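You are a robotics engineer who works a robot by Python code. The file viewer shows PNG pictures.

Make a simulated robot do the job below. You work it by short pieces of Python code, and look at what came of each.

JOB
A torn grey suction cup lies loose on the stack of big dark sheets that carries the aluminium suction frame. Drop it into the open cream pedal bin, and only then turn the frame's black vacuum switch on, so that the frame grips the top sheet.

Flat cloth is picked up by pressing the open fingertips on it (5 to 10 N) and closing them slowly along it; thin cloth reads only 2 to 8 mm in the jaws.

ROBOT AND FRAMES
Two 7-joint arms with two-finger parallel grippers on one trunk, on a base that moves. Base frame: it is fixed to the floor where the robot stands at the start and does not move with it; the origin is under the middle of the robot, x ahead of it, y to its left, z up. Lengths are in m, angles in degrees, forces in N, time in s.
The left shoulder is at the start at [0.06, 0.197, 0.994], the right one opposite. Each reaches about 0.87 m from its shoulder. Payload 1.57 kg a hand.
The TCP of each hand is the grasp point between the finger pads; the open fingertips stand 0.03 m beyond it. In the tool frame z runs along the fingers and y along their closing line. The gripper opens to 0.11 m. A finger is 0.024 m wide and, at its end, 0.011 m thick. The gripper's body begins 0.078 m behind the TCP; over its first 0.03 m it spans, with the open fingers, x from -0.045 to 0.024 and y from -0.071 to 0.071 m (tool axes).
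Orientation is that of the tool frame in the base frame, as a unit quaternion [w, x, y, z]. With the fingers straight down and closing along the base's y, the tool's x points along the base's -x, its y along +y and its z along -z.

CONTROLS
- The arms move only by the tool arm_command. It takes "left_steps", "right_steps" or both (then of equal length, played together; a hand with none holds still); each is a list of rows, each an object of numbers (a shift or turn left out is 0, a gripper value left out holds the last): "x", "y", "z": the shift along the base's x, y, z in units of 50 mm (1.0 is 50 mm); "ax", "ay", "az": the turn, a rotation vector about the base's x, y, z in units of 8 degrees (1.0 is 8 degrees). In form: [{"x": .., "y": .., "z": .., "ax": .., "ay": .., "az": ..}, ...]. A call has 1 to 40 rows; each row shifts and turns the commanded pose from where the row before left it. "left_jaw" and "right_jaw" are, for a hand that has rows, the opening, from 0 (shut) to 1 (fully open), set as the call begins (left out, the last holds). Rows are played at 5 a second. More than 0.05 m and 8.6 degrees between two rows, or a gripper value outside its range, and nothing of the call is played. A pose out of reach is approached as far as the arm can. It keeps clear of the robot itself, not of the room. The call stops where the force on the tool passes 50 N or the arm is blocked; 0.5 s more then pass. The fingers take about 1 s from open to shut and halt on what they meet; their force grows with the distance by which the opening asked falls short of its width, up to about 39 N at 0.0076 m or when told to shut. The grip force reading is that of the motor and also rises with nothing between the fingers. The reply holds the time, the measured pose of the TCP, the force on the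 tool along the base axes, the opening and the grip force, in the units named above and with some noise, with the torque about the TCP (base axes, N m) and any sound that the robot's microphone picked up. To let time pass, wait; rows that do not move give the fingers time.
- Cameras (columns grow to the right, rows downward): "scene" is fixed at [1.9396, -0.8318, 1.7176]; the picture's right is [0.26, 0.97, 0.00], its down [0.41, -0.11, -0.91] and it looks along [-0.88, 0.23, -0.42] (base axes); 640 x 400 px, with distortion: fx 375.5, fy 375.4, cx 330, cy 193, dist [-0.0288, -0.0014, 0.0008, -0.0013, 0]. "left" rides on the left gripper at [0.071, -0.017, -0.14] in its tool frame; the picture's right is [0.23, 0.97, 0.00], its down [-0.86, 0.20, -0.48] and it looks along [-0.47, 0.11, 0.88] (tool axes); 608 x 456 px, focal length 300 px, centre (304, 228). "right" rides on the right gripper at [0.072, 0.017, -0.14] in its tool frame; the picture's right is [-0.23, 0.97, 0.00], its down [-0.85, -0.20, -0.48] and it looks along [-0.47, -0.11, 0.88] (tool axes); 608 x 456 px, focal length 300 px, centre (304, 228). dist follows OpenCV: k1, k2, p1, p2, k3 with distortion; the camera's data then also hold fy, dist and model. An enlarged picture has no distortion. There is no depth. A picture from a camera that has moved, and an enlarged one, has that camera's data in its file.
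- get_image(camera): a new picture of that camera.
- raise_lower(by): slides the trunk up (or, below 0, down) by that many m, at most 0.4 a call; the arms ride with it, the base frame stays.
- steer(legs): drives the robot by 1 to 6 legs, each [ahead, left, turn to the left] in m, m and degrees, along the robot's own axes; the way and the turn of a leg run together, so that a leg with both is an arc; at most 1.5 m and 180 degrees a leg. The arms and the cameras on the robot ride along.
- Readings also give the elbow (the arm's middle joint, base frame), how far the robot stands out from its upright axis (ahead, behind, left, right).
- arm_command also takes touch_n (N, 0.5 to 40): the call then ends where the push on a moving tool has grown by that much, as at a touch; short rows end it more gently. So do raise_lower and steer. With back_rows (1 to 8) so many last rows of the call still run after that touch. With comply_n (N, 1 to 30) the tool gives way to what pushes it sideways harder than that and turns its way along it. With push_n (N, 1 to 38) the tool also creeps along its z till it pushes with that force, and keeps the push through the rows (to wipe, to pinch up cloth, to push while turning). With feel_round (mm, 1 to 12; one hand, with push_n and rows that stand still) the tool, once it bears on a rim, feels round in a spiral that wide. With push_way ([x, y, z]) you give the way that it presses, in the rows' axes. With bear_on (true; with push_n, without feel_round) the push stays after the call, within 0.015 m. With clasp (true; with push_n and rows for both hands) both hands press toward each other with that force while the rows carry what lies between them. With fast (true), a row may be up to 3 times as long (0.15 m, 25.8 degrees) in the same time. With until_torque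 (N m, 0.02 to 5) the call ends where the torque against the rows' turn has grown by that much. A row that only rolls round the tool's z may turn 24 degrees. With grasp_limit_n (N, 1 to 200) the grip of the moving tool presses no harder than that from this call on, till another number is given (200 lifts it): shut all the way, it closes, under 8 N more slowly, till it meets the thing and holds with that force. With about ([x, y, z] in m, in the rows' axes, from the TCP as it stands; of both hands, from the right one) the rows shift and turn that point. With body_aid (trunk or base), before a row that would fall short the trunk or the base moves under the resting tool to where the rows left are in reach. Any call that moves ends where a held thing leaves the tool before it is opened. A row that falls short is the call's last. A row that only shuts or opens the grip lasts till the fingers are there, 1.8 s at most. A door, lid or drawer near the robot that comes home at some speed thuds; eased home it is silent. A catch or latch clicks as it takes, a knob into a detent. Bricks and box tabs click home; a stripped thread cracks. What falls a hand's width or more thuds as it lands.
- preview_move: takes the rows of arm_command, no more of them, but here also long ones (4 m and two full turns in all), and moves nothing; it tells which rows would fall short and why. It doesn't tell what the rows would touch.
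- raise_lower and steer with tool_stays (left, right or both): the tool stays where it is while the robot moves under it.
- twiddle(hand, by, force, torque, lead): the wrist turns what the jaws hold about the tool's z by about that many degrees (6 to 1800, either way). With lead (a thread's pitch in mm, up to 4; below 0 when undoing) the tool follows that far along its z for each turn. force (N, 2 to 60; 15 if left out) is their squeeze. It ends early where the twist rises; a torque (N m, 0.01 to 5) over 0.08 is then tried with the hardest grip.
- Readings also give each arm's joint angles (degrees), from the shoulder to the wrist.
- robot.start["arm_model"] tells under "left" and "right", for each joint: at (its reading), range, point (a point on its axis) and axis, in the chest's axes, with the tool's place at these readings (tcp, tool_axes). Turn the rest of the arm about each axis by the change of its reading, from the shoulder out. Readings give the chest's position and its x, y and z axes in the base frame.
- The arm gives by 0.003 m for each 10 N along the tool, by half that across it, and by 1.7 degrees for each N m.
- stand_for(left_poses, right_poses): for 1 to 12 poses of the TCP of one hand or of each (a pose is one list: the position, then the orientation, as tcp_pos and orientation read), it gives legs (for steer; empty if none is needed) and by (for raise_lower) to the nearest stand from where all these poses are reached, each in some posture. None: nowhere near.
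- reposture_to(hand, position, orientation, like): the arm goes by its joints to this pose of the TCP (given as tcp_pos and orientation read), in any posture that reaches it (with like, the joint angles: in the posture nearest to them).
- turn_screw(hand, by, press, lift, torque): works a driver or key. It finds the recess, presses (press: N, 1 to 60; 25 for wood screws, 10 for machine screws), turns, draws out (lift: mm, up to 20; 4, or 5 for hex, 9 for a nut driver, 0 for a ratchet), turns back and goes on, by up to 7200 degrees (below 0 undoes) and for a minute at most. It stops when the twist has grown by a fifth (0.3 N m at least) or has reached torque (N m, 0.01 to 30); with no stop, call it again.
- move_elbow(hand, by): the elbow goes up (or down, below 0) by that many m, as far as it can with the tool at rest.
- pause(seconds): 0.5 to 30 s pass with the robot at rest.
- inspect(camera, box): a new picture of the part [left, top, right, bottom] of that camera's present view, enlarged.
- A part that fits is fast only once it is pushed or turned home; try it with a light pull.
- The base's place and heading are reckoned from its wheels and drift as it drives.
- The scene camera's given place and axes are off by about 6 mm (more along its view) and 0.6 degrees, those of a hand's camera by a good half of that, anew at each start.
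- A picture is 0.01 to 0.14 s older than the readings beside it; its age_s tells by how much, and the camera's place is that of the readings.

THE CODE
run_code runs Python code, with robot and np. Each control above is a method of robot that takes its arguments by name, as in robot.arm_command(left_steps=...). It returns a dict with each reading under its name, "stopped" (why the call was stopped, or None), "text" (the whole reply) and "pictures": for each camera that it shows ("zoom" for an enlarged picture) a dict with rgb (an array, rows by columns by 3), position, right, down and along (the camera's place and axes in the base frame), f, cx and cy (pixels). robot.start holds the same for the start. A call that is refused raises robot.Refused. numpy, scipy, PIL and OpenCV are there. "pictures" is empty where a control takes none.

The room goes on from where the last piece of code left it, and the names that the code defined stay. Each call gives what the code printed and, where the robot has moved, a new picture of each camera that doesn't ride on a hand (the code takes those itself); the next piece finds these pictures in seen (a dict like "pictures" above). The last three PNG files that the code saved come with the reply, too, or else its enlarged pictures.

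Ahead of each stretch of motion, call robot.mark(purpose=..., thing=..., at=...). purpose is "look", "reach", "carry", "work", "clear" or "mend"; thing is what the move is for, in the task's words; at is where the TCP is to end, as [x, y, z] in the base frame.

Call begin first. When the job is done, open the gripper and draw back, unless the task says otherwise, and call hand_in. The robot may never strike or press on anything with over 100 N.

Request:
begin()

```text
The code runs in /workdir/runs/start0.
t: 0.0
left_tcp_pos: [0.4762, 0.3805, 0.9135]
left_orientation: [0.0, 0.0, 1.0, -0.001]
left_force: [0.5, 0.3, 0.3]
left_torque: [0.0, -0.01, -0.02]
left_grip_width: 0.1101
left_grip_force: 0.1
left_joint angles: [19.1, 24.0, -6.1, 92.2, 2.8, 63.9, -25.9]
left_elbow: [0.2109, 0.2542, 1.2642]
right_tcp_pos: [0.3781, -0.0443, 0.8606]
right_orientation: [-0.001, 0.0, 1.0, -0.001]
right_force: [-0.3, -0.6, 0.5]
right_torque: [0.0, 0.03, -0.01]
right_grip_width: 0.1098
right_grip_force: 0.0
right_joint angles: [-24.7, 12.3, 1.1, 120.8, -0.3, 46.9, 26.0]
right_elbow: [0.151, -0.154, 1.2905]
trunk travel left (down, up): [-0.489, 0.501]
robot x, y, heading: [-0.0017, -0.001, 0.1]
stands out: [0.526, 0.29, 0.451, 0.285]
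chest position: [0.0025, 0.0019, 0.9934]
chest axes: [[1.0, 0.0, -0.0019], [0.0, 1.0, -0.0011], [0.0019, 0.0011, 1.0]]
at 0 s; pictures: scene
```

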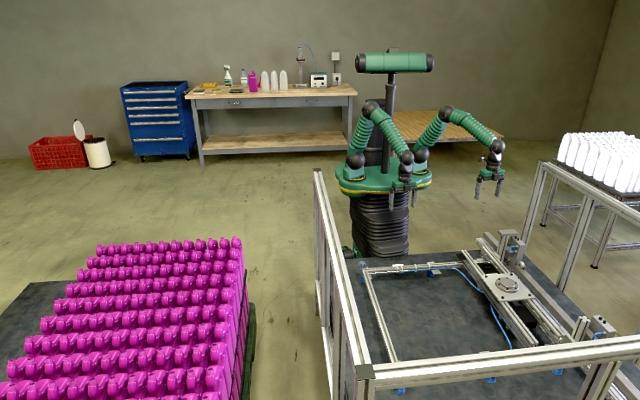

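```python
from PIL import Image
print(robot.start.keys())
print(robot.start['arm_model'])
def save(p,name):
    Image.fromarray(np.asarray(p['rgb']).astype('uint8')).save(name)
r=robot.inspect(camera='scene',box=[330,220,640,400]); save(r['pictures']['zoom'],'z1.png'); print(r['text'])
print({k:v for k,v in r['pictures']['zoom'].items() if k!='rgb'})
L0=robot.get_image(camera='left')['pictures']['left']; save(L0,'l.png')
R0=robot.get_image(camera='right')['pictures']['right']; save(R0,'r.png')
```

```text
dict_keys(['stopped', 'text', 't', 'left_tcp_pos', 'left_orientation', 'left_force', 'left_torque', 'left_grip_width', 'left_grip_force', 'left_joint angles', 'left_elbow', 'right_tcp_pos', 'right_orientation', 'right_force', 'right_torque', 'right_grip_width', 'right_grip_force', 'right_joint angles', 'right_elbow', 'trunk travel left (down, up)', 'robot x, y, heading', 'stands out', 'chest position', 'chest axes', 'pictures', 'arm_model'])
{'left': {'at': [19.12, 23.99, -6.11, 92.21, 2.81, 63.9, -25.95], 'range': [[-129.0, 129.0], [-18.0, 155.0], [-147.0, 147.0], [2.0, 147.0], [-164.0, 164.0], [-115.0, 115.0], [-172.0, 172.0]], 'point': [[0.0583, 0.1962, -0.0987], [0.0581, 0.1961, 0.0013], [0.0937, 0.2084, 0.0865], [0.2061, 0.2513, 0.2711], [0.3009, 0.2955, 0.2597], [0.4711, 0.3782, 0.1677], [0.4713, 0.3782, 0.0977]], 'axis': [[-0.0019, -0.0011, 1.0], [-0.3275, 0.9448, 0.0004], [-0.3824, -0.1322, -0.9145], [-0.4176, 0.9076, 0.0435], [-0.8089, -0.3931, 0.4372], [-0.4374, 0.8992, -0.0007], [-0.003, -0.0007, 1.0]], 'slides': [False, False, False, False, False, False, False], 'tcp': [0.4718, 0.3784, -0.0753], 'tool_axes': [[-1.0, 0.0001, -0.003], [0.0001, 1.0, 0.0007], [0.003, 0.0007, -1.0]]}, 'right': {'at': [-24.75, 12.32, 1.06, 120.75, -0.34, 46.89, 26.01], 'range': [[-129.0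, 129.0], [-18.0, 155.0], [-147.0, 147.0], [2.0, 147.0], [-164.0, 164.0], [-115.0, 115.0], [-172.0, 172.0]], 'point': [[0.0583, -0.1982, -0.0991], [0.0581, -0.1983, 0.0009], [0.076, -0.19, 0.092], [0.1489, -0.1557, 0.297], [0.2359, -0.1135, 0.2555], [0.3743, -0.046, 0.1122], [0.3745, -0.0459, 0.0422]], 'axis': [[0.0019, 0.0011, -1.0], [-0.4186, 0.9082, 0.0002], [0.1919, 0.0883, 0.9774], [-0.435, 0.9004, 0.0041], [0.658, 0.3209, -0.6812], [-0.4386, 0.8987, -0.0002], [0.0028, 0.0012, -1.0]], 'slides': [False, False, False, False, False, False, False], 'tcp': [0.375, -0.0457, -0.1308], 'tool_axes': [[-1.0, 0.0, -0.0028], [0.0, 1.0, 0.0012], [0.0028, 0.0012, -1.0]]}}
1.99 times; it has an f, cx and cy of its own
{'position': array([ 1.9396, -0.8318,  1.7176]), 'right': array([0.2555, 0.9668, 0.    ]), 'down': array([ 0.4073, -0.1076, -0.9069]), 'along': array([-0.8768,  0.2317, -0.4213]), 'f': 748.2, 'cx': -0.1, 'cy': -32.0, 'age_s': 0.089}
at 0 s; pictures: z1.png, l.png, r.png
```

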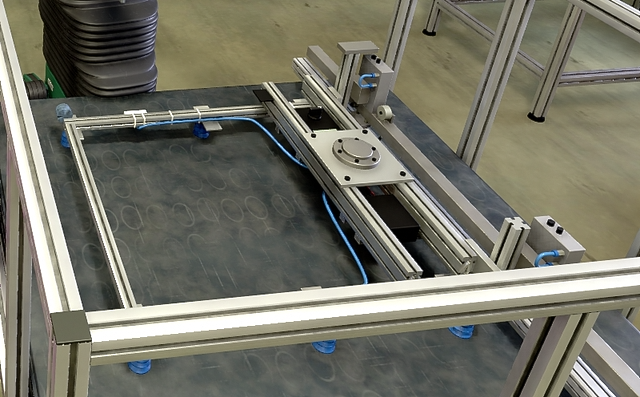

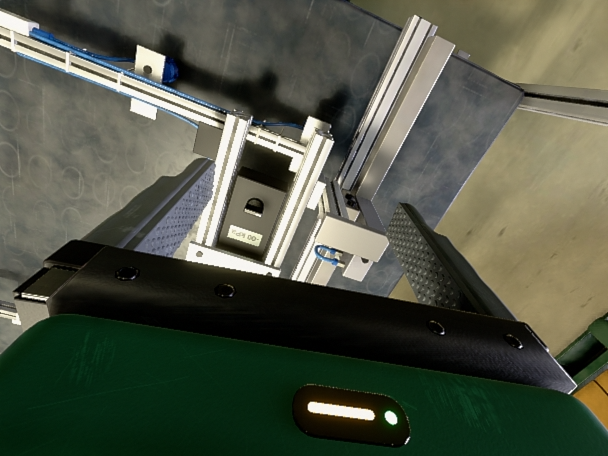

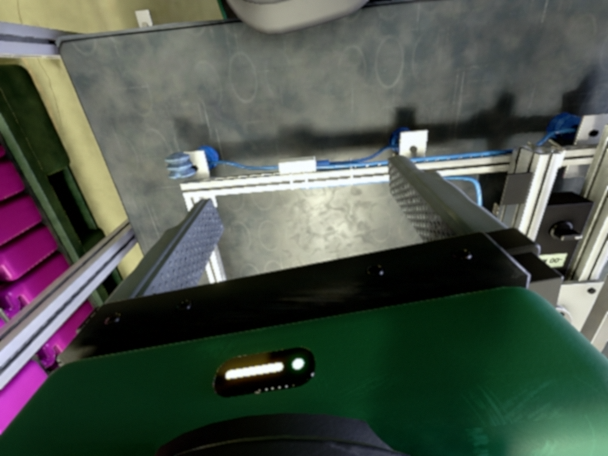

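```python
r=robot.inspect(camera='scene',box=[340,250,400,290]); Zs=r['pictures']['zoom']; save(Zs,'z1.png'); print(r['text'])
r=robot.inspect(camera='right',box=[140,120,260,210]); Zr=r['pictures']['zoom']; save(Zr,'z2.png'); print(r['text'])
r=robot.inspect(camera='left',box=[190,160,320,260]); Zl=r['pictures']['zoom']; save(Zl,'z3.png'); print(r['text'])
for p in (Zs,Zr,Zl,L0,R0,robot.start['pictures']['scene']): print({k:v for k,v in p.items() if k!='rgb'}, p['rgb'].shape)
```

```text
9.86 times; it has an f, cx and cy of its own
5.07 times; it has an f, cx and cy of its own
4.56 times; it has an f, cx and cy of its own
{'position': array([ 1.9396, -0.8318,  1.7176]), 'right': array([0.2555, 0.9668, 0.    ]), 'down': array([ 0.4073, -0.1076, -0.9069]), 'along': array([-0.8768,  0.2317, -0.4213]), 'f': 3700.8, 'cx': -75.6, 'cy': -561.9, 'age_s': 0.089} (397, 640, 3)
{'position': array([ 0.3067, -0.0271,  1.0021]), 'right': array([ 2.266e-01,  9.739e-01, -9.000e-04]), 'down': array([ 0.8551, -0.1984,  0.479 ]), 'along': array([ 0.4664, -0.1093, -0.8778]), 'f': 1519.0, 'cx': 830.9, 'cy': 547.2, 'age_s': 0.048} (456, 608, 3)
{'position': array([0.4033, 0.3634, 1.0549]), 'right': array([-2.270e-01,  9.739e-01, -4.000e-04]), 'down': array([0.8558, 0.1997, 0.4772]), 'along': array([ 0.4649,  0.108 , -0.8788]), 'f': 1367.1, 'cx': 527.4, 'cy': 310.1, 'age_s': 0.049} (456, 608, 3)
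{'position': array([0.4033, 0.3634, 1.0549]), 'right': array([-2.270e-01,  9.739e-01, -4.000e-04]), 'down': array([0.8558, 0.1997, 0.4772]), 'along': array([ 0.4649,  0.108 , -0.8788]), 'f': 299.8, 'cx': 304.0, 'cy': 228.0, 'age_s': 0.049} (456, 608, 3)
{'position': array([ 0.3067, -0.0271,  1.0021]), 'right': array([ 2.266e-01,  9.739e-01, -9.000e-04]), 'down': array([ 0.8551, -0.1984,  0.479 ]), 'along': array([ 0.4664, -0.1093, -0.8778]), 'f': 299.8, 'cx': 304.0, 'cy': 228.0, 'age_s': 0.048} (456, 608, 3)
{'position': array([ 1.9396, -0.8318,  1.7176]), 'right': array([0.2555, 0.9668, 0.    ]), 'down': array([ 0.4073, -0.1076, -0.9069]), 'along': array([-0.8768,  0.2317, -0.4213]), 'f': 375.5, 'cx': 330.0, 'cy': 193.0, 'fy': 375.4, 'dist': array([-0.0288, -0.0014,  0.0008, -0.0013,  0.    ]), 'model': 'radial', 'age_s': 0.089} (400, 640, 3)
at 0 s; pictures: z1.png, z2.png, z3.png
```

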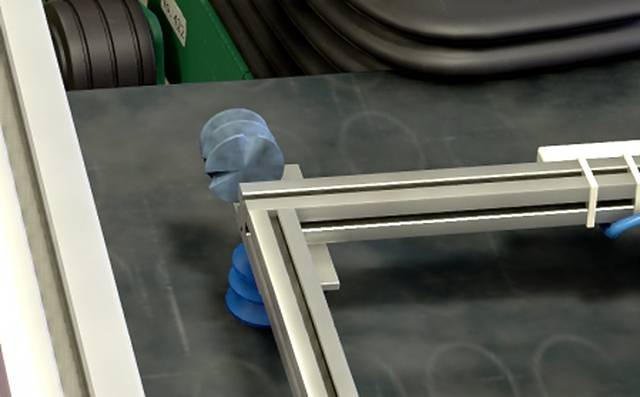

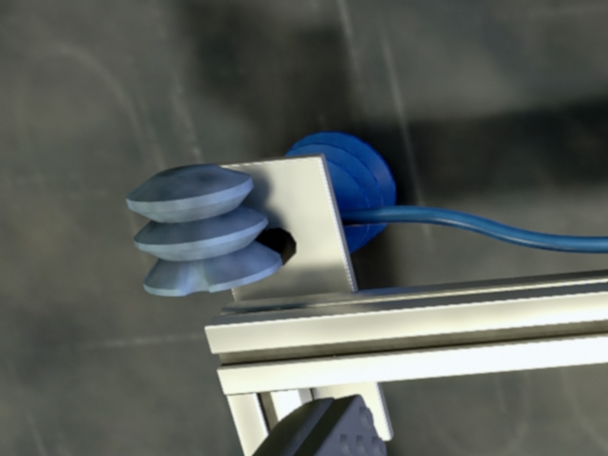

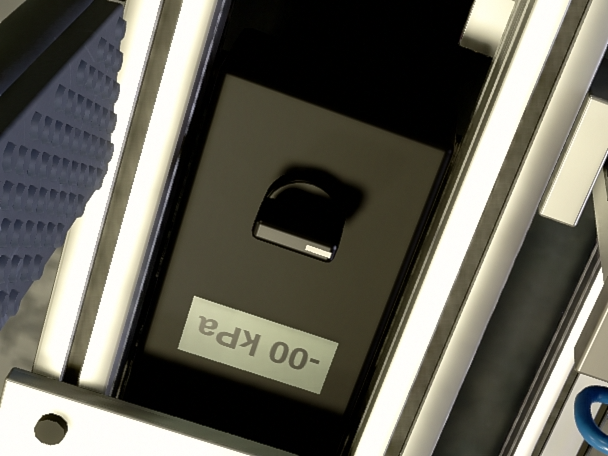

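```python
import cv2
def ray(p,u,v):
    if 'dist' in p:
        K=np.array([[p['f'],0,p['cx']],[0,p.get('fy',p['f']),p['cy']],[0,0,1]])
        x,y=cv2.undistortPoints(np.array([[[u,v]]],float),K,np.array(p['dist']))[0,0]
    else:
        x=(u-p['cx'])/p['f']; y=(v-p['cy'])/p['f']
    d=np.array(p['along'])+x*np.array(p['right'])+y*np.array(p['down'])
    return np.array(p['position']),d/np.linalg.norm(d)
def tri(*obs):
    A=np.zeros((3,3));b=np.zeros(3);rs=[]
    for p,u,v in obs:
        o,d=ray(p,u,v);M=np.eye(3)-np.outer(d,d);A+=M;b+=M@o;rs.append((o,M))
    X=np.linalg.solve(A,b)
    return X.round(4),[round(float(np.linalg.norm(M@(X-o))),4) for o,M in rs]
def onz(p,u,v,z):
    o,d=ray(p,u,v);return (o+d*(z-o[2])/d[2]).round(4)
def proj(p,X):
    d=np.array(X)-p['position'];z=d@p['along']
    return np.array([p['cx']+p['f']*(d@p['right'])/z,p['cy']+p['f']*(d@p['down'])/z]).round(1)
S0=robot.start['pictures']['scene']
print('cup',tri((Zs,241,153),(Zr,200,232)))
print('cup lip center',tri((Zs,246,168),(Zr,212,278)))
print('rail corner near',tri((Zs,241,184),(Zr,206,327)))
print('rail corner far',tri((Zs,245,210),(Zr,222,394)))
print('plate corner',tri((Zs,298,165),(Zr,324,155)))
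print('blue cup',tri((Zs,255,305),(Zr,340,192)))
print('knob',tri((Zl,294,243),(R0,568,233)))
print('stack corner right near',onz(R0,61,40,0.5),onz(L0,524,93,0.5))
r=robot.inspect(camera='scene',box=[20,105,140,180]); Zb=r['pictures']['zoom']; save(Zb,'z1.png'); print(r['text'])
r=robot.inspect(camera='right',box=[488,180,608,270]); Zr2=r['pictures']['zoom']; save(Zr2,'z2.png'); print(r['text'])
r=robot.inspect(camera='scene',box=[440,230,540,295]); Zs2=r['pictures']['zoom']; save(Zs2,'z3.png'); print(r['text'])
```

```text
cup (array([ 0.4004, -0.2512,  0.5359]), [0.0016, 0.0016])
cup lip center (array([ 0.415 , -0.2534,  0.5368]), [0.0015, 0.0015])
rail corner near (array([ 0.4295, -0.2614,  0.5383]), [0.0015, 0.0015])
rail corner far (array([ 0.452 , -0.2665,  0.5384]), [0.0009, 0.0009])
plate corner (array([ 0.3901, -0.2133,  0.5134]), [0.0008, 0.0008])
blue cup (array([ 0.4152, -0.2418,  0.4431]), [0.0015, 0.0015])
knob (array([0.6377, 0.3295, 0.5863]), [0.005, 0.005])
stack corner right near [ 0.1986 -0.3573  0.5   ] [0.3591 0.7351 0.5   ]
5.11 times; it has an f, cx and cy of its own
5.07 times; it has an f, cx and cy of its own
6.00 times; it has an f, cx and cy of its own
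at 0 s; pictures: z1.png, z2.png, z3.png
```

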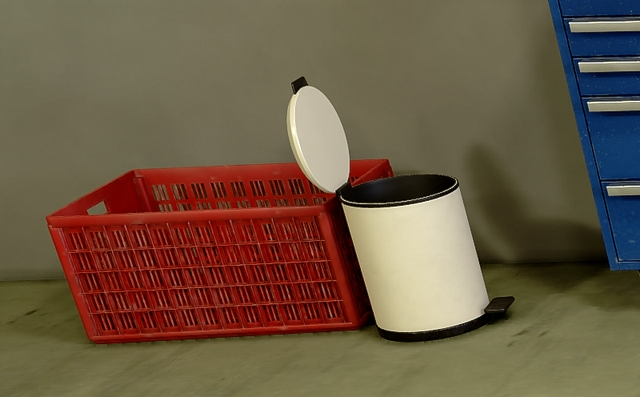

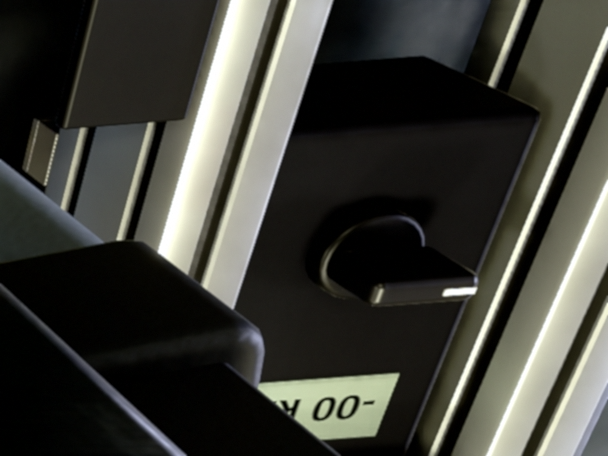

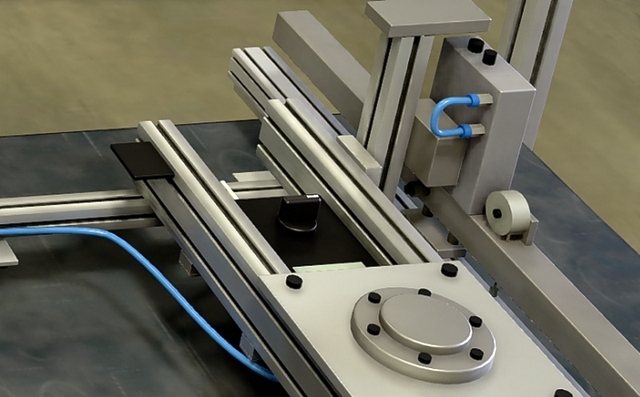

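```python
np.set_printoptions(suppress=True,precision=4)
print('plate',[onz(Zr,u,v,0.513) for u,v in [(222,166),(324,155),(356,290),(236,301)]])
print('cup ends',[onz(Zr,u,v,0.536) for u,v in [(127,200),(253,181),(135,240),(268,220),(144,287),(282,262),(190,165),(213,292)]])
print('rail',[onz(Zr,u,v,0.538) for u,v in [(206,327),(222,394),(606,292),(606,362)]])
print('rail2',[onz(R0,u,v,0.538) for u,v in [(181,185),(509,155)]])
print('knob L end',tri((Zl,253,228),(Zr2,376,294),(Zs2,281,200)))
print('knob R end',tri((Zl,334,253),(Zr2,476,288),(Zs2,319,198)))
print('box corner',tri((Zl,446,152),(Zr2,540,112)))
print('display',tri((Zl,339,343),(Zr2,398,374),(Zs2,362,262)))
print('bin base',[onz(Zb,u,v,0) for u,v in [(380,330),(490,316),(436,342)]])
print('crate',[onz(Zb,u,v,0) for u,v in [(92,343),(360,329)]])
print('cabinet',[onz(S0,u,v,0) for u,v in [(142,162),(189,159)]])
print('bench',[onz(S0,u,v,0) for u,v in [(203,168),(349,157)]])
print('fence foot',[onz(S0,u,v,0) for u,v in [(318,315),(320,313)]])
print('pallet',[onz(S0,u,v,0) for u,v in [(256,310),(250,398)]])
r=robot.inspect(camera='scene',box=[230,150,450,400]); Zf=r['pictures']['zoom']; save(Zf,'z1.png'); print(r['text'])
r=robot.inspect(camera='scene',box=[0,70,320,270]); Zg=r['pictures']['zoom']; save(Zg,'z2.png'); print(r['text'])
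r=robot.inspect(camera='right',box=[0,0,304,228]); Zh=r['pictures']['zoom']; save(Zh,'z3.png'); print(r['text'])
```

```text
plate [array([ 0.3856, -0.2477,  0.513 ]), array([ 0.3897, -0.2142,  0.513 ]), array([ 0.4346, -0.2211,  0.513 ]), array([ 0.4291, -0.2619,  0.513 ])]
cup ends [array([ 0.3851, -0.2705,  0.536 ]), array([ 0.3884, -0.2299,  0.536 ]), array([ 0.3974, -0.2737,  0.536 ]), array([ 0.4009, -0.2303,  0.536 ]), array([ 0.4123, -0.2776,  0.536 ]), array([ 0.4146, -0.2314,  0.536 ]), array([ 0.3794, -0.2468,  0.536 ]), array([ 0.4189, -0.2568,  0.536 ])]
rail [array([ 0.4289, -0.263 ,  0.538 ]), array([ 0.4517, -0.2676,  0.538 ]), array([ 0.4468, -0.1337,  0.538 ]), array([ 0.4696, -0.1408,  0.538 ])]
rail2 [array([ 0.4297, -0.2628,  0.538 ]), array([0.4994, 0.2551, 0.538 ])]
knob L end (array([0.6316, 0.3146, 0.6014]), [0.0013, 0.0048, 0.0048])
knob R end (array([0.6367, 0.3457, 0.6006]), [0.0016, 0.0052, 0.0064])
box corner (array([0.6002, 0.3781, 0.5646]), [0.0022, 0.0022])
display (array([0.6905, 0.3529, 0.5725]), [0.0015, 0.0057, 0.0067])
bin base [array([-3.1803, -2.6692,  0.    ]), array([-3.2196, -2.4294,  0.    ]), array([-3.0534, -2.5107,  0.    ])]
crate [array([-3.2616, -3.3249,  0.    ]), array([-3.2008, -2.7196, -0.    ])]
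cabinet [array([-3.2241, -2.0548,  0.    ]), array([-3.1818, -1.4536, -0.    ])]
bench [array([-2.7783, -1.2548,  0.    ]), array([-2.7001,  0.6634, -0.    ])]
fence foot [array([ 0.1367, -0.4344, -0.    ]), array([ 0.1224, -0.4179,  0.    ])]
pallet [array([-0.0103, -0.8144,  0.    ]), array([ 0.62  , -0.8969,  0.    ])]
1.57 times; it has an f, cx and cy of its own
1.93 times; it has an f, cx and cy of its own
2.00 times; it has an f, cx and cy of its own
at 0 s; pictures: z1.png, z2.png, z3.png
```

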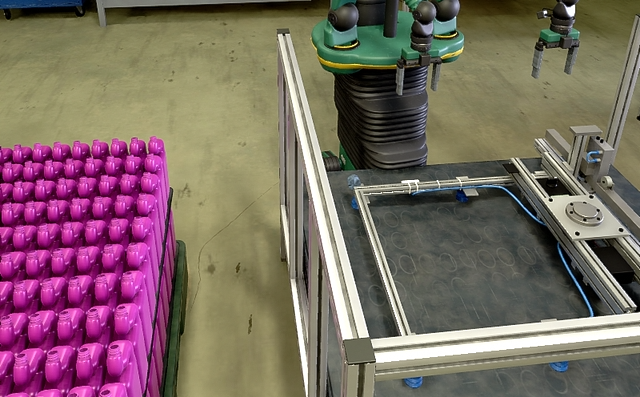

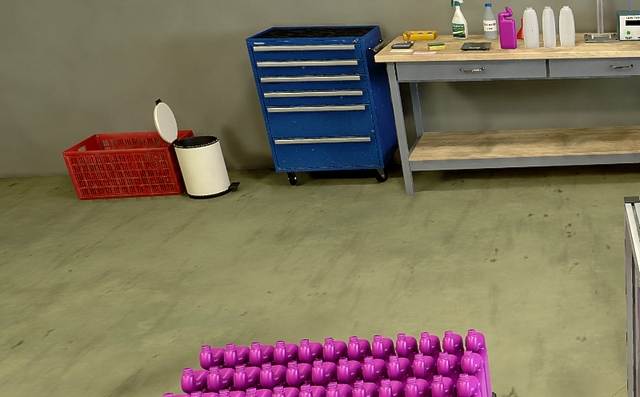

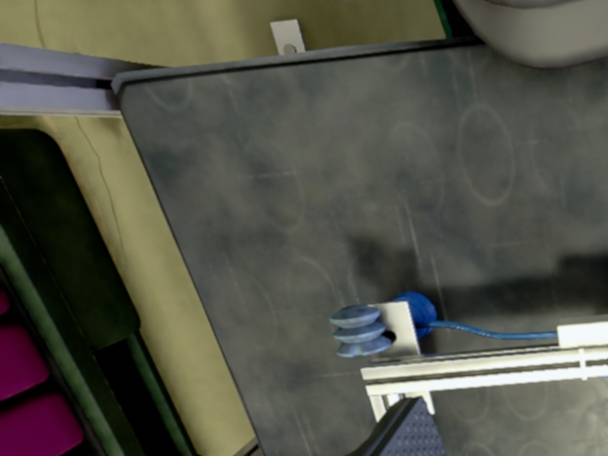

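```python
from scipy.spatial.transform import Rotation as Rot
def q2R(q): return Rot.from_quat([q[1],q[2],q[3],q[0]])
def R2q(R):
    q=R.as_quat(); return [q[3],q[0],q[1],q[2]]
DOWN=q2R([0,0,1,0])
def yawR(a): return Rot.from_euler('z',a,degrees=True)*DOWN
st=robot.start
def show(r):
    global st
    st=r; print(r['text'])
def rows_path(p0,R0_,pts,R1=None,vmax=0.04,amax=7.0,nmin=3):
    # Bezier through control points, eased
    P=np.array([p0]+list(pts),float)
    def bez(t):
        Q=P.copy()
        while len(Q)>1: Q=(1-t)*Q[:-1]+t*Q[1:]
        return Q[0]
    ts=np.linspace(0,1,400); C=np.array([bez(t) for t in ts]); s=np.r_[0,np.cumsum(np.linalg.norm(np.diff(C,axis=0),axis=1))]
    rv=np.zeros(3) if R1 is None else (R1*R0_.inv()).as_rotvec(degrees=True)
    n=nmin
    while True:
        w=np.minimum(1,np.minimum(np.arange(n)+0.7,np.arange(n)[::-1]+0.7)/2.5); w/=w.sum()
        if w.max()*s[-1]<=vmax and w.max()*np.linalg.norm(rv)<=amax: break
        n+=1
    f=np.r_[0,np.cumsum(w)]
    X=np.array([np.interp(f*s[-1],s,C[:,k]) for k in range(3)]).T if s[-1]>1e-9 else np.tile(P[0],(n+1,1))
    rows=[]
    for i in range(n):
        d=(X[i+1]-X[i])/0.05; a=rv*w[i]/8
        rows.append(dict(x=float(d[0]),y=float(d[1]),z=float(d[2]),ax=float(a[0]),ay=float(a[1]),az=float(a[2])))
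    return rows
def plan(hand,pts,R1=None,**k):
    return rows_path(st[hand+'_tcp_pos'],q2R(st[hand+'_orientation']),pts,R1,**k)
# fence post: vertical line from two views
o1,d1=ray(Zf,283,31); o2,d2=ray(Zh,10,80)
t=np.linalg.solve(np.c_[d1[:2],-d2[:2]],(o2-o1)[:2]); post=o1+t[0]*d1; print('post top',post)
print('fence far corner',onz(Zf,359,350,post[2]))
rows=plan('right',[[0.40,-0.252,0.80],[0.40,-0.252,0.64]],yawR(-5))
print(len(rows))
print(robot.preview_move(right_steps=rows+[dict(z=-0.9),dict(z=-0.9)])['text'])
r=robot.inspect(camera='left',box=[110,30,190,90]); save(r['pictures']['zoom'],'z1.png')
r=robot.inspect(camera='right',box=[155,135,235,195]); Zr3=r['pictures']['zoom']; save(Zr3,'z2.png')
```

```text
post top [ 0.1801 -0.4363  1.0129]
fence far corner [ 1.3978 -0.6084  1.0129]
11
every row is in reach
at 0 s; pictures: scene, z1.png, z2.png
```

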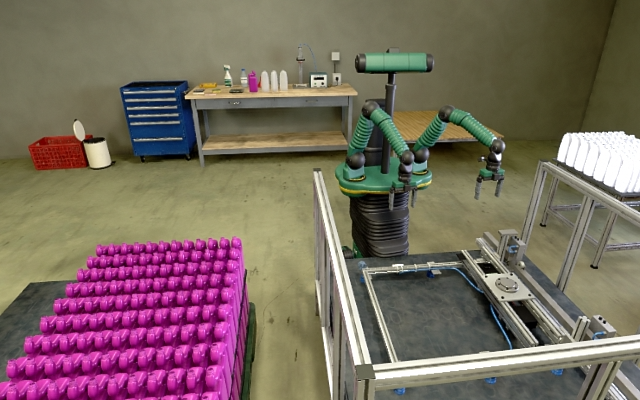

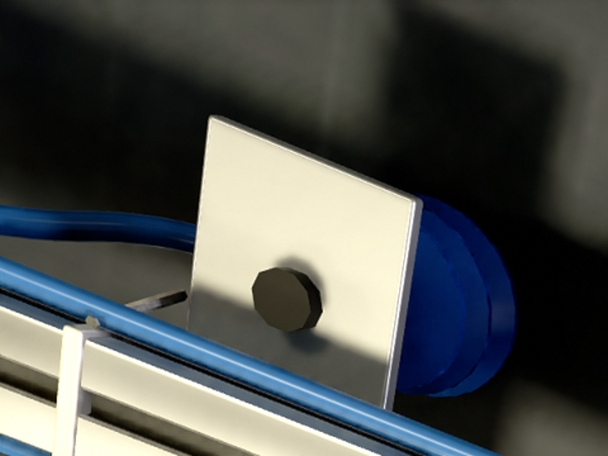

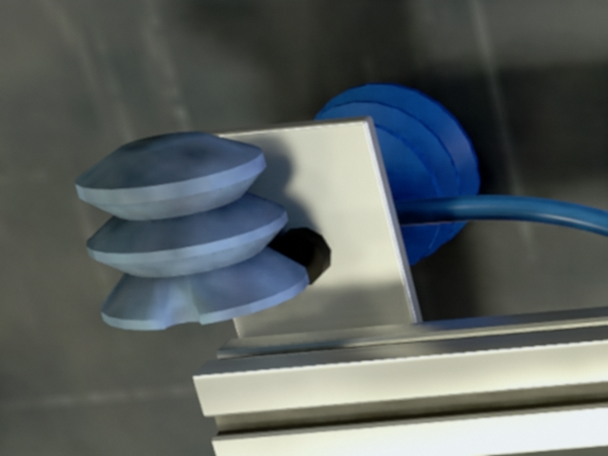

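```python
robot.mark(purpose='reach',thing='torn grey suction cup',at=[0.40,-0.252,0.552])
rows=plan('right',[[0.40,-0.252,0.80],[0.40,-0.252,0.615]],yawR(-5))
show(robot.arm_command(right_steps=rows,right_jaw=0.72))
R1=robot.get_image(camera='right')['pictures']['right']; save(R1,'r.png')
r=robot.inspect(camera='scene',box=[325,230,405,290]); Zs3=r['pictures']['zoom']; save(Zs3,'z1.png')
print(proj(R1,[0.40,-0.252,0.536]))
```

```text
t: 3.5
left_tcp_pos: [0.4759, 0.3802, 0.914]
left_orientation: [-0.001, 0.0, 1.0, -0.001]
left_force: [-0.6, -1.0, -0.6]
left_torque: [-0.02, -0.03, -0.03]
left_grip_width: 0.1101
left_grip_force: 0.0
left_joint angles: [19.2, 23.9, -6.1, 92.2, 2.9, 64.0, -26.1]
left_elbow: [0.2097, 0.2528, 1.2658]
right_tcp_pos: [0.3981, -0.2537, 0.6164]
right_orientation: [0.0, 0.041, 0.999, 0.002]
right_force: [0.5, 0.5, 0.2]
right_torque: [-0.01, -0.02, 0.01]
right_grip_width: 0.0791
right_grip_force: 0.0
right_joint angles: [9.0, 50.8, -0.8, 121.3, 6.5, 7.9, -11.2]
right_elbow: [0.3179, -0.2378, 1.163]
right joints allow a turn about the tool's z of: [240.0, -230.0]
trunk travel left (down, up): [-0.489, 0.501]
robot x, y, heading: [-0.0017, -0.001, 0.1]
stands out: [0.526, 0.289, 0.451, 0.312]
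chest position: [0.0021, 0.0011, 0.9933]
chest axes: [[1.0, 0.0, -0.0023], [0.0, 1.0, -0.0004], [0.0023, 0.0004, 1.0]]
[306.9 174.7]
at 3 s; pictures: scene, r.png, z1.png
```

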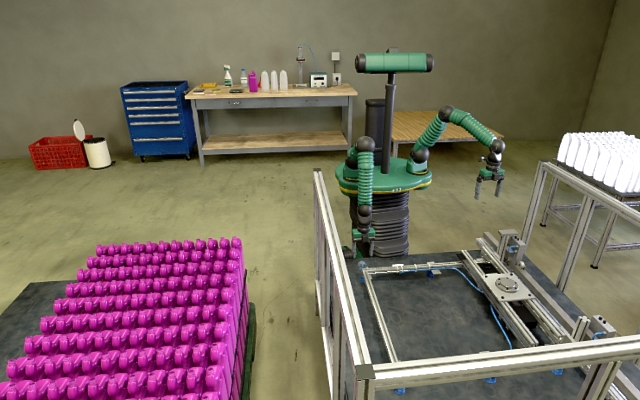

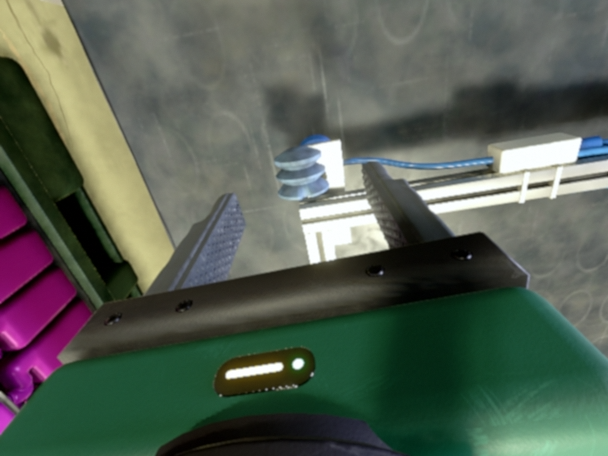

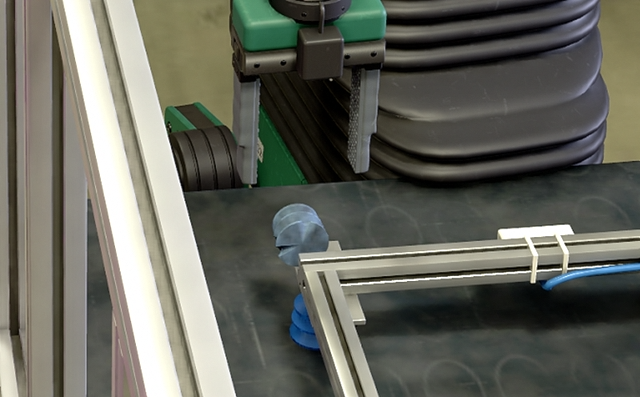

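```python
r=robot.inspect(camera='right',box=[210,110,410,260]); Zr4=r['pictures']['zoom']; save(Zr4,'z2.png')
p=np.array(st['right_tcp_pos']);Rr=q2R(st['right_orientation']);w=st['right_grip_width']
for sy in (-1,1):
  for sx in (-1,1):
    X=p+Rr.apply([sx*0.012,sy*w/2,0.03]); print(sy,sx,X,proj(Zr4,X),proj(Zs3,X))
```

```text
-1 -1 [ 0.4068 -0.294   0.5862] [121.3 359.2] [251.7 192.9]
-1 1 [ 0.3829 -0.292   0.5862] [ 84.2 258.2] [244.6 175.6]
1 -1 [ 0.4133 -0.2151  0.5866] [488.1 282. ] [349.  182.3]
1 1 [ 0.3894 -0.2132  0.5866] [472.6 171.1] [340.9 165.3]
at 3 s; pictures: z2.png
```

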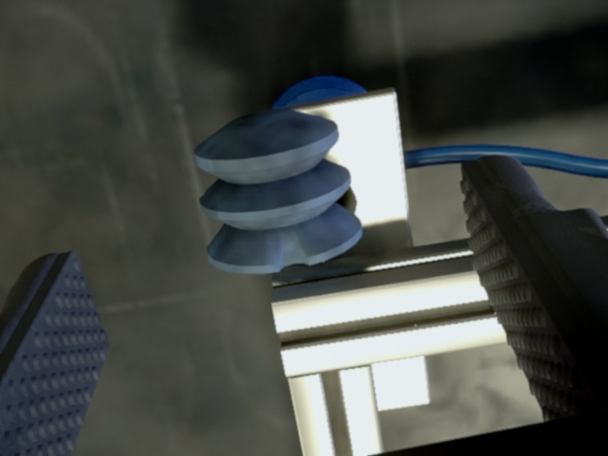

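```python
def corr(p,du,dv):
    q=dict(p); q['cx']=p['cx']-du*p['f']; q['cy']=p['cy']-dv*p['f']; return q
cr=(11/Zr4['f'],7/Zr4['f']); cs=(-5/Zs3['f'],9/Zs3['f'])
A=corr(Zr4,*cr);B=corr(Zr3,*cr);C=corr(Zs3,*cs);D=corr(Zs,*cs)
print('cup',tri((A,275.5,190),(B,187,232),(C,300,234)), tri((A,275.5,190),(B,187,232)),tri((A,275.5,190),(C,300,234)))
print('plate corner',tri((A,395,89),(B,371,117),(D,298,165)),tri((A,395,89),(B,371,117)))
print('rail corner',tri((A,272,303),(B,194,377),(D,241,184)),tri((A,272,303),(B,194,377)))
for z in (0.53,0.536): print([onz(A,u,v,z) for u,v in [(195,155),(339,128),(200,204),(351,176),(207,254),(362,228)]])
```

```text
cup (array([ 0.4037, -0.2539,  0.5276]), [0.0018, 0.0027, 0.0012]) (array([ 0.4066, -0.2562,  0.518 ]), [0.0014, 0.0014]) (array([ 0.4022, -0.2545,  0.5277]), [0.0003, 0.0003])
plate corner (array([ 0.3933, -0.2158,  0.5053]), [0.0018, 0.0037, 0.0021]) (array([ 0.3962, -0.2166,  0.4944]), [0.0014, 0.0014])
rail corner (array([ 0.4335, -0.2643,  0.531 ]), [0.0021, 0.003, 0.0012]) (array([ 0.4379, -0.2676,  0.5196]), [0.0012, 0.0012])
[array([ 0.3862, -0.2713,  0.53  ]), array([ 0.3909, -0.2344,  0.53  ]), array([ 0.3989, -0.2746,  0.53  ]), array([ 0.4038, -0.2349,  0.53  ]), array([ 0.4127, -0.2776,  0.53  ]), array([ 0.4184, -0.2359,  0.53  ])]
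[array([ 0.3846, -0.2702,  0.536 ]), array([ 0.3892, -0.2343,  0.536 ]), array([ 0.397 , -0.2735,  0.536 ]), array([ 0.4018, -0.2348,  0.536 ]), array([ 0.4105, -0.2764,  0.536 ]), array([ 0.4161, -0.2358,  0.536 ])]
at 3 s; pictures: none, as the robot has not moved
```

```python
robot.mark(purpose='reach',thing='torn grey suction cup',at=[0.402,-0.2545,0.547])
rows=plan('right',[[0.402,-0.2545,0.547]],yawR(-7),vmax=0.02)
r=robot.arm_command(right_steps=rows,touch_n=5); show(r)
R2=robot.get_image(camera='right')['pictures']['right']; save(R2,'r.png')
r=robot.inspect(camera='scene',box=[325,230,405,290]); save(r['pictures']['zoom'],'z1.png')
```

```text
t: 6.7
left_tcp_pos: [0.476, 0.3801, 0.914]
left_orientation: [-0.001, 0.0, 1.0, -0.001]
left_force: [0.5, 0.2, -0.1]
left_torque: [0.01, -0.03, -0.01]
left_grip_width: 0.1101
left_grip_force: 0.2
left_joint angles: [19.2, 23.9, -6.1, 92.2, 2.9, 64.0, -26.1]
left_elbow: [0.2097, 0.2528, 1.2658]
right_tcp_pos: [0.4024, -0.2535, 0.5456]
right_orientation: [0.0, 0.064, 0.998, 0.0]
right_force: [-0.4, 0.2, 0.6]
right_torque: [-0.03, -0.01, 0.02]
right_grip_width: 0.0791
right_grip_force: 0.1
right_joint angles: [9.0, 64.1, -0.3, 113.1, 7.7, 2.7, -9.6]
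right_elbow: [0.3502, -0.2451, 1.1014]
right joints allow a turn about the tool's z of: [250.0, -240.0]
trunk travel left (down, up): [-0.489, 0.501]
robot x, y, heading: [-0.0017, -0.001, 0.1]
stands out: [0.526, 0.289, 0.451, 0.311]
chest position: [0.0022, 0.001, 0.9933]
chest axes: [[1.0, 0.0, -0.0024], [0.0, 1.0, -0.0003], [0.0024, 0.0003, 1.0]]
at 7 s; pictures: scene, r.png, z1.png
```

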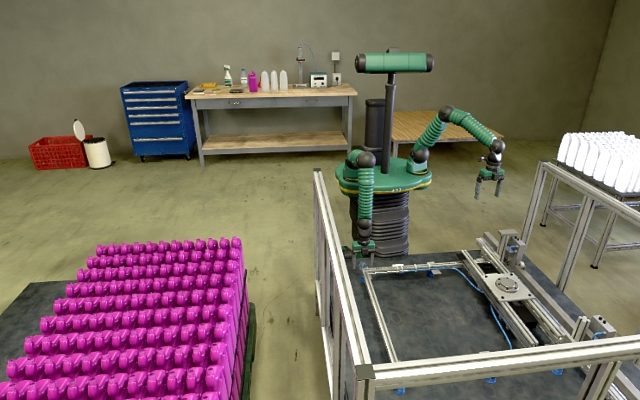

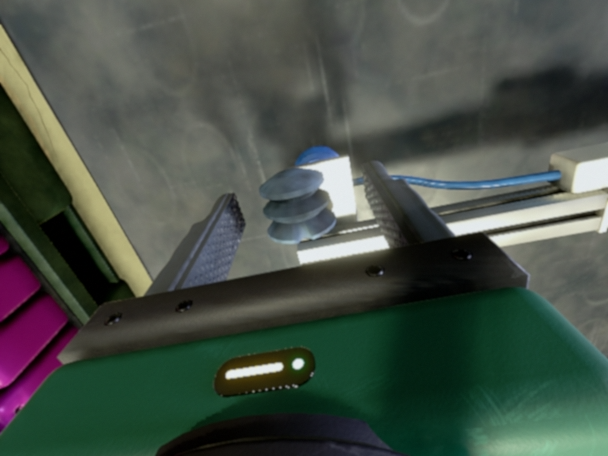

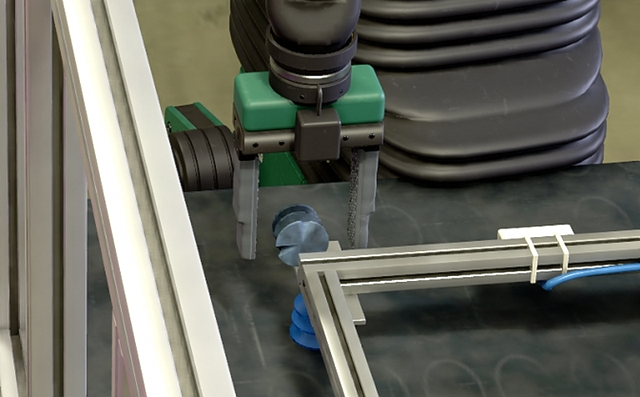

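```python
r=robot.arm_command(right_steps=[{}],right_jaw=0.0,grasp_limit_n=12); show(r)
R3=robot.get_image(camera='right')['pictures']['right']; save(R3,'r.png')
r=robot.inspect(camera='scene',box=[325,230,405,290]); save(r['pictures']['zoom'],'z1.png')
```

```text
t: 9.8
left_tcp_pos: [0.4759, 0.3802, 0.914]
left_orientation: [-0.001, 0.0, 1.0, -0.001]
left_force: [0.3, 0.2, 0.4]
left_mean force: [0.01, 0.09, -0.03]
left_torque: [-0.03, -0.01, -0.01]
left_grip_width: 0.1101
left_grip_force: 0.1
left_joint angles: [19.2, 23.9, -6.1, 92.2, 2.9, 64.0, -26.1]
left_elbow: [0.2097, 0.2528, 1.2658]
right_tcp_pos: [0.4032, -0.2516, 0.5456]
right_orientation: [0.002, 0.062, 0.998, -0.004]
right_force: [-0.1, -0.4, 0.0]
right_mean force: [-0.01, 0.06, -0.04]
right_torque: [-0.01, -0.02, 0.0]
right_grip_width: 0.04
right_grip_force: 9.9
right_joint angles: [8.2, 64.1, -0.7, 113.4, 7.9, 2.2, -9.2]
right_elbow: [0.3502, -0.2398, 1.0984]
right joints allow a turn about the tool's z of: [250.0, -240.0]
trunk travel left (down, up): [-0.489, 0.501]
robot x, y, heading: [-0.0017, -0.001, 0.1]
stands out: [0.526, 0.289, 0.451, 0.31]
chest position: [0.0021, 0.001, 0.9933]
chest axes: [[1.0, 0.0, -0.0023], [0.0, 1.0, -0.0003], [0.0023, 0.0003, 1.0]]
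at 10 s; pictures: scene, r.png, z1.png
```

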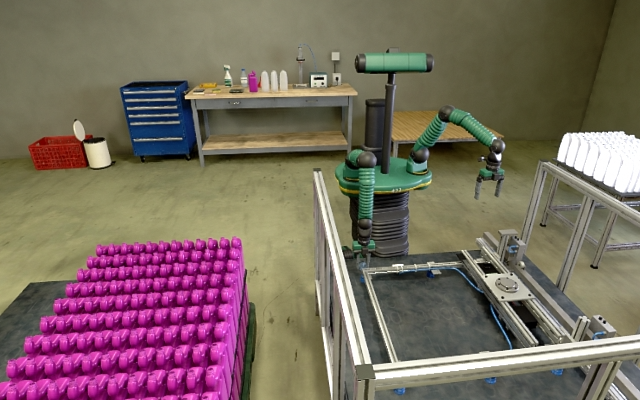

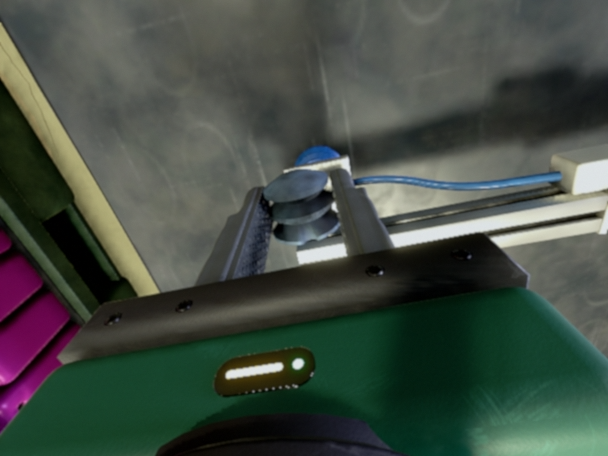

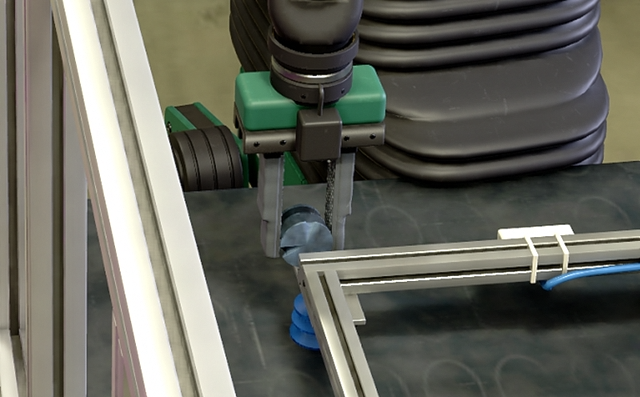

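```python
robot.mark(purpose='carry',thing='torn grey suction cup',at=[0.46,-0.23,0.72])
rows=plan('right',[[0.400,-0.252,0.66],[0.46,-0.23,0.72]],None)
r=robot.arm_command(right_steps=rows); show(r)
R4=robot.get_image(camera='right')['pictures']['right']; save(R4,'r.png')
r=robot.inspect(camera='scene',box=[70,112,130,175]); Zb2=r['pictures']['zoom']; save(Zb2,'z1.png')
Zbc=corr(Zb,*cs)
print('bin base',[onz(Zbc,u,v,0) for u,v in [(380,330),(490,316),(436,342)]])
```

```text
t: 11.6
left_tcp_pos: [0.476, 0.3803, 0.9139]
left_orientation: [-0.001, 0.0, 1.0, -0.001]
left_force: [1.0, 0.3, 0.6]
left_torque: [0.03, 0.01, 0.01]
left_grip_width: 0.1101
left_grip_force: 0.0
left_joint angles: [19.2, 23.9, -6.1, 92.2, 2.9, 64.0, -26.0]
left_elbow: [0.2097, 0.2528, 1.2658]
right_tcp_pos: [0.4568, -0.2331, 0.7188]
right_orientation: [0.0, 0.064, 0.998, -0.003]
right_force: [0.1, -1.0, 0.5]
right_torque: [0.01, 0.02, 0.03]
right_grip_width: 0.04
right_grip_force: 9.5
right_joint angles: [0.0, 37.6, -6.0, 114.0, 7.0, 28.6, -3.5]
right_elbow: [0.2783, -0.1998, 1.2179]
right joints allow a turn about the tool's z of: [170.0, -230.0]
trunk travel left (down, up): [-0.489, 0.501]
robot x, y, heading: [-0.0017, -0.001, 0.1]
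stands out: [0.526, 0.289, 0.451, 0.291]
chest position: [0.0021, 0.0012, 0.9933]
chest axes: [[1.0, -0.0001, -0.0023], [0.0001, 1.0, -0.0005], [0.0023, 0.0005, 1.0]]
bin base [array([-3.129 , -2.6635,  0.    ]), array([-3.1669, -2.4259,  0.    ]), array([-3.004 , -2.5066, -0.    ])]
at 12 s; pictures: scene, r.png, z1.png
```

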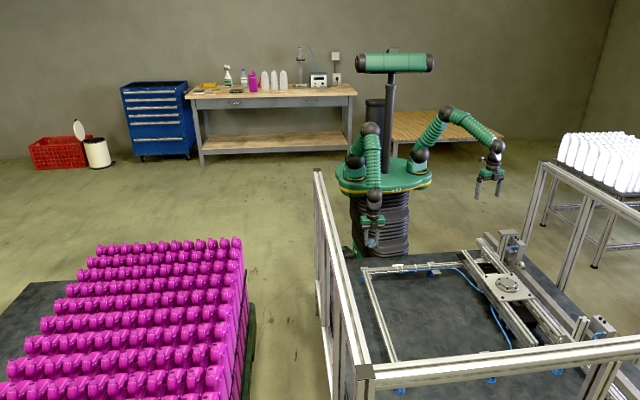

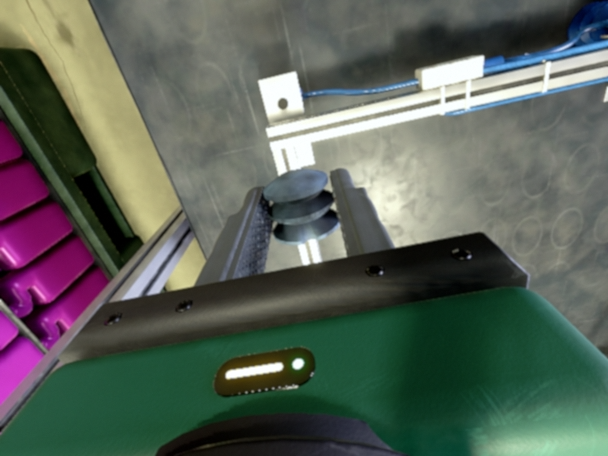

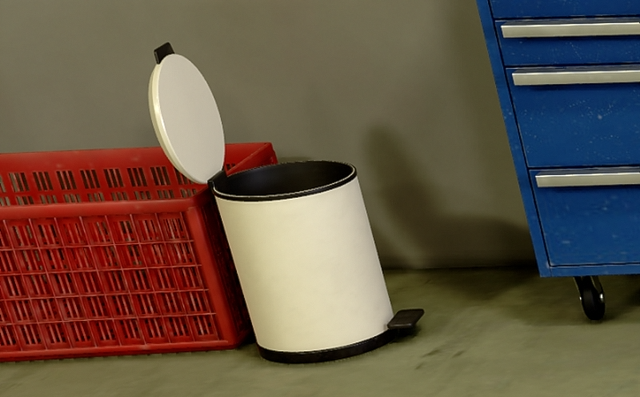

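```python
def legs_for(pose,wps):
    x,y,h=pose; legs=[]; tr=[]
    for X,Y,H in wps:
        dh=np.radians(H-h); d=np.array([X-x,Y-y]); a=-(np.radians(h)+dh/2)
        v=np.array([[np.cos(a),-np.sin(a)],[np.sin(a),np.cos(a)]])@d/np.sinc(dh/2/np.pi)
        legs.append([round(float(v[0]),3),round(float(v[1]),3),round(float(H-h),1)])
        p=np.array([x,y],float)
        for t in (np.arange(50)+.5)/50:
            b=np.radians(h)+dh*t; M=np.array([[np.cos(b),-np.sin(b)],[np.sin(b),np.cos(b)]]); p=p+M@v/50; tr.append((p,M))
        x,y,h=X,Y,H
    return legs,tr
def clear(tr,pt,ext=(0.53,0.29,0.46,0.31)):
    m=9
    for p,M in tr:
        q=M.T@(np.array(pt)-p); dx=max(q[0]-ext[0],-ext[1]-q[0],0); dy=max(q[1]-ext[2],-ext[3]-q[1],0); m=min(m,np.hypot(dx,dy))
    return round(m,3)
Zb2c=corr(Zb2,*cs)
for nm,(u,v) in dict(rim=(285,180),lid=(165,43)).items():
    o,d=ray(Zb2c,u,v); print(nm,o+d*(-3.14-o[0])/d[0])
legs,tr=legs_for(st['robot x, y, heading'],[(-0.6,0.0,0),(-1.0,-0.12,-45),(-1.4,-0.7,-112),(-1.83,-1.68,-118),(-2.48,-2.49,-155)])
print(legs)
for pt in [(0.18,-0.436),(-0.05,-0.8),(-0.2,-1.9),(-2.7,-1.35),(-3.1,-2.1)]: print(pt,clear(tr,pt))
```

```text
rim [-3.14   -2.54    0.3457]
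lid [-3.14   -2.6795  0.6309]
[[-0.598, 0.002, -0.1], [-0.332, -0.271, -45.0], [0.518, -0.538, -67.0], [1.07, 0.024, -6.0], [1.047, 0.143, -37.0]]
(0.18, -0.436) 0.125
(-0.05, -0.8) 0.375
(-0.2, -1.9) 0.958
(-2.7, -1.35) 0.613
(-3.1, -2.1) 0.308
at 12 s; pictures: none, as the robot has not moved
```

```python
robot.mark(purpose='carry',thing='torn grey suction cup',at=[-3.02,-2.49,0.72])
r=robot.steer(legs=legs); show(r)
R5=robot.get_image(camera='right')['pictures']['right']; save(R5,'r.png')
r=robot.inspect(camera='scene',box=[0,40,200,200]); Zb3=r['pictures']['zoom']; save(Zb3,'z1.png')
```

```text
t: 31.3
left_tcp_pos: [-2.7277, -3.153, 0.9145]
left_orientation: [-0.001, 0.973, 0.229, 0.001]
left_force: [0.1, -1.0, -0.7]
left_torque: [-0.03, 0.01, -0.01]
left_grip_width: 0.1101
left_grip_force: 0.1
left_joint angles: [19.2, 23.9, -6.1, 92.3, 2.8, 64.0, -26.0]
left_elbow: [-2.5468, -2.9204, 1.2624]
right_tcp_pos: [-2.9839, -2.5959, 0.7213]
right_orientation: [-0.003, 0.986, 0.165, -0.002]
right_force: [-0.3, -0.8, 0.9]
right_torque: [0.02, 0.0, 0.01]
right_grip_width: 0.04
right_grip_force: 9.8
right_joint angles: [0.0, 37.5, -6.0, 114.1, 7.0, 28.5, -3.6]
right_elbow: [-2.8082, -2.5452, 1.2181]
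trunk travel left (down, up): [-0.489, 0.501]
robot x, y, heading: [-2.4749, -2.5989, -153.7]
stands out: [0.525, 0.33, 0.451, 0.299]
chest position: [-2.4733, -2.6015, 0.9937]
chest axes: [[-0.8956, -0.4448, -0.0019], [0.4448, -0.8956, -0.0006], [-0.0014, -0.0014, 1.0]]
cut short: leg 3
at 31 s; pictures: scene, r.png, z1.png
```

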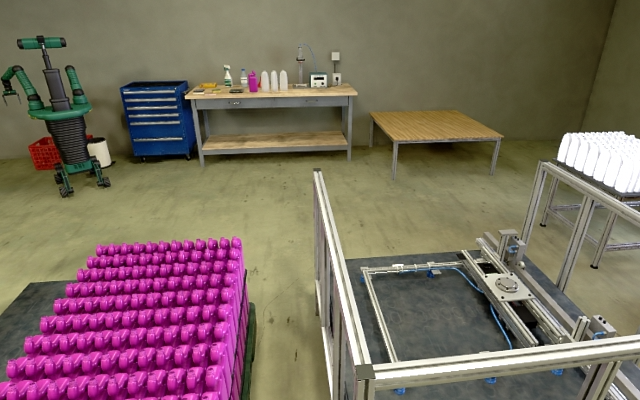

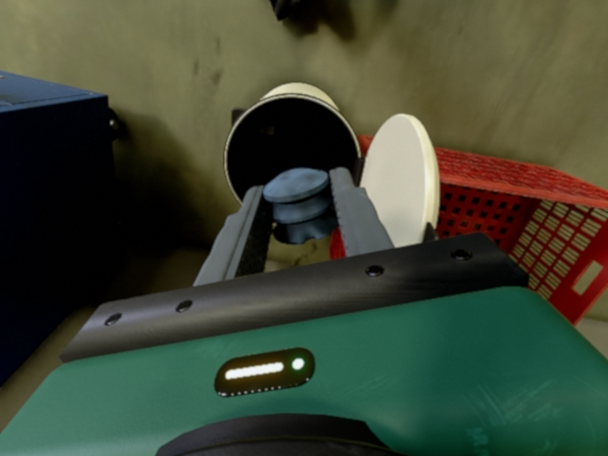

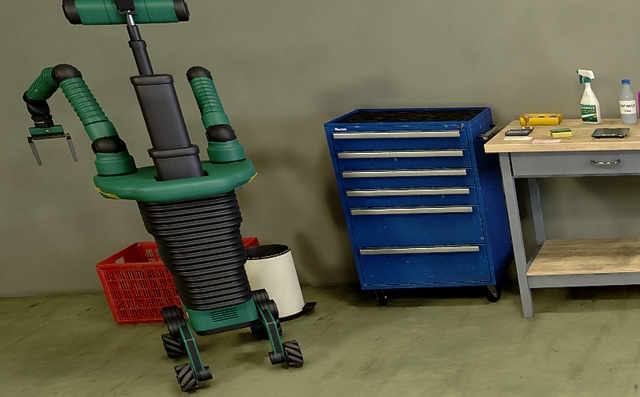

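```python
print(st['stopped'],{k:v for k,v in st.items() if 'cut' in k or 'sound' in k})
r=robot.inspect(camera='right',box=[200,70,460,265]); Zr5=r['pictures']['zoom']; save(Zr5,'z2.png')
R5c=corr(R5,*cr)
pts=[(224,160),(232,127),(260,101),(292,94),(325,103),(351,127),(361,158),(228,181),(240,203)]
def circ(P):
    A=np.c_[2*P[:,:2],np.ones(len(P))]; s=np.linalg.lstsq(A,(P[:,:2]**2).sum(1),rcond=None)[0]; return s[:2],np.sqrt(s[2]+s[0]**2+s[1]**2)
x,y,h=st['robot x, y, heading']; M=Rot.from_euler('z',h,degrees=True).as_matrix()[:2,:2]
for z in (0.30,0.33,0.35,0.37):
    c,rr=circ(np.array([onz(R5c,u,v,z) for u,v in pts])); print(z,c,rr,M.T@(c-[x,y]))
print('base near',[onz(R5c,u,v,0.02) for u,v in [(270,91),(297,83),(325,92)]])
print('lid tab',onz(R5c,430,235,0.63),'hinge',onz(R5c,360,165,0.35))
```

```text
None {'cut short': 'leg 3'}
0.3 [-3.0914 -2.5903] 0.131160063462741 [ 0.5488 -0.2809]
0.33 [-3.0817 -2.5902] 0.12410864477139963 [ 0.5401 -0.2767]
0.35 [-3.0752 -2.5902] 0.11942317965532935 [ 0.5343 -0.2738]
0.37 [-3.0688 -2.5901] 0.11476397543119835 [ 0.5285 -0.271 ]
base near [array([-2.9853, -2.515 ,  0.02  ]), array([-2.9595, -2.5821,  0.02  ]), array([-2.9728, -2.6557,  0.02  ])]
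lid tab [-3.0333 -2.717   0.63  ] hinge [-3.0576 -2.7071  0.35  ]
at 31 s; pictures: z2.png
```

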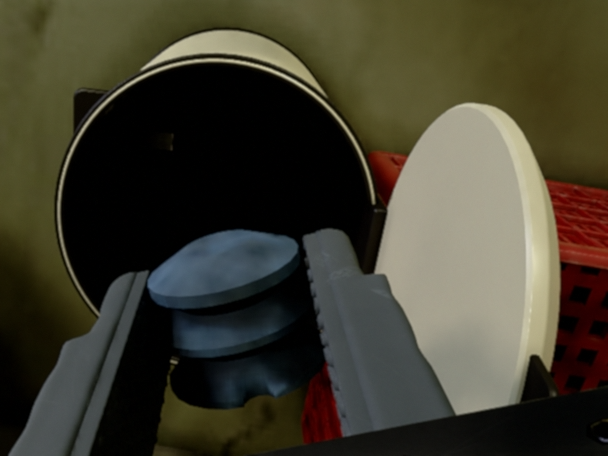

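```python
Rn=q2R(st['right_orientation']); ty=Rn.apply([0,1,0])
Rt=Rot.from_rotvec(-10*ty,degrees=True)*Rn
print(Rt.apply([0,0,1]))
rows=plan('right',[[-3.075,-2.565,0.68],[-3.078,-2.572,0.55],[-3.078,-2.573,0.355]],Rt)
print(len(rows),robot.preview_move(right_steps=rows)['text'])
```

```text
[-0.169  -0.0514 -0.9843]
13 every row is in reach
at 31 s; pictures: scene
```

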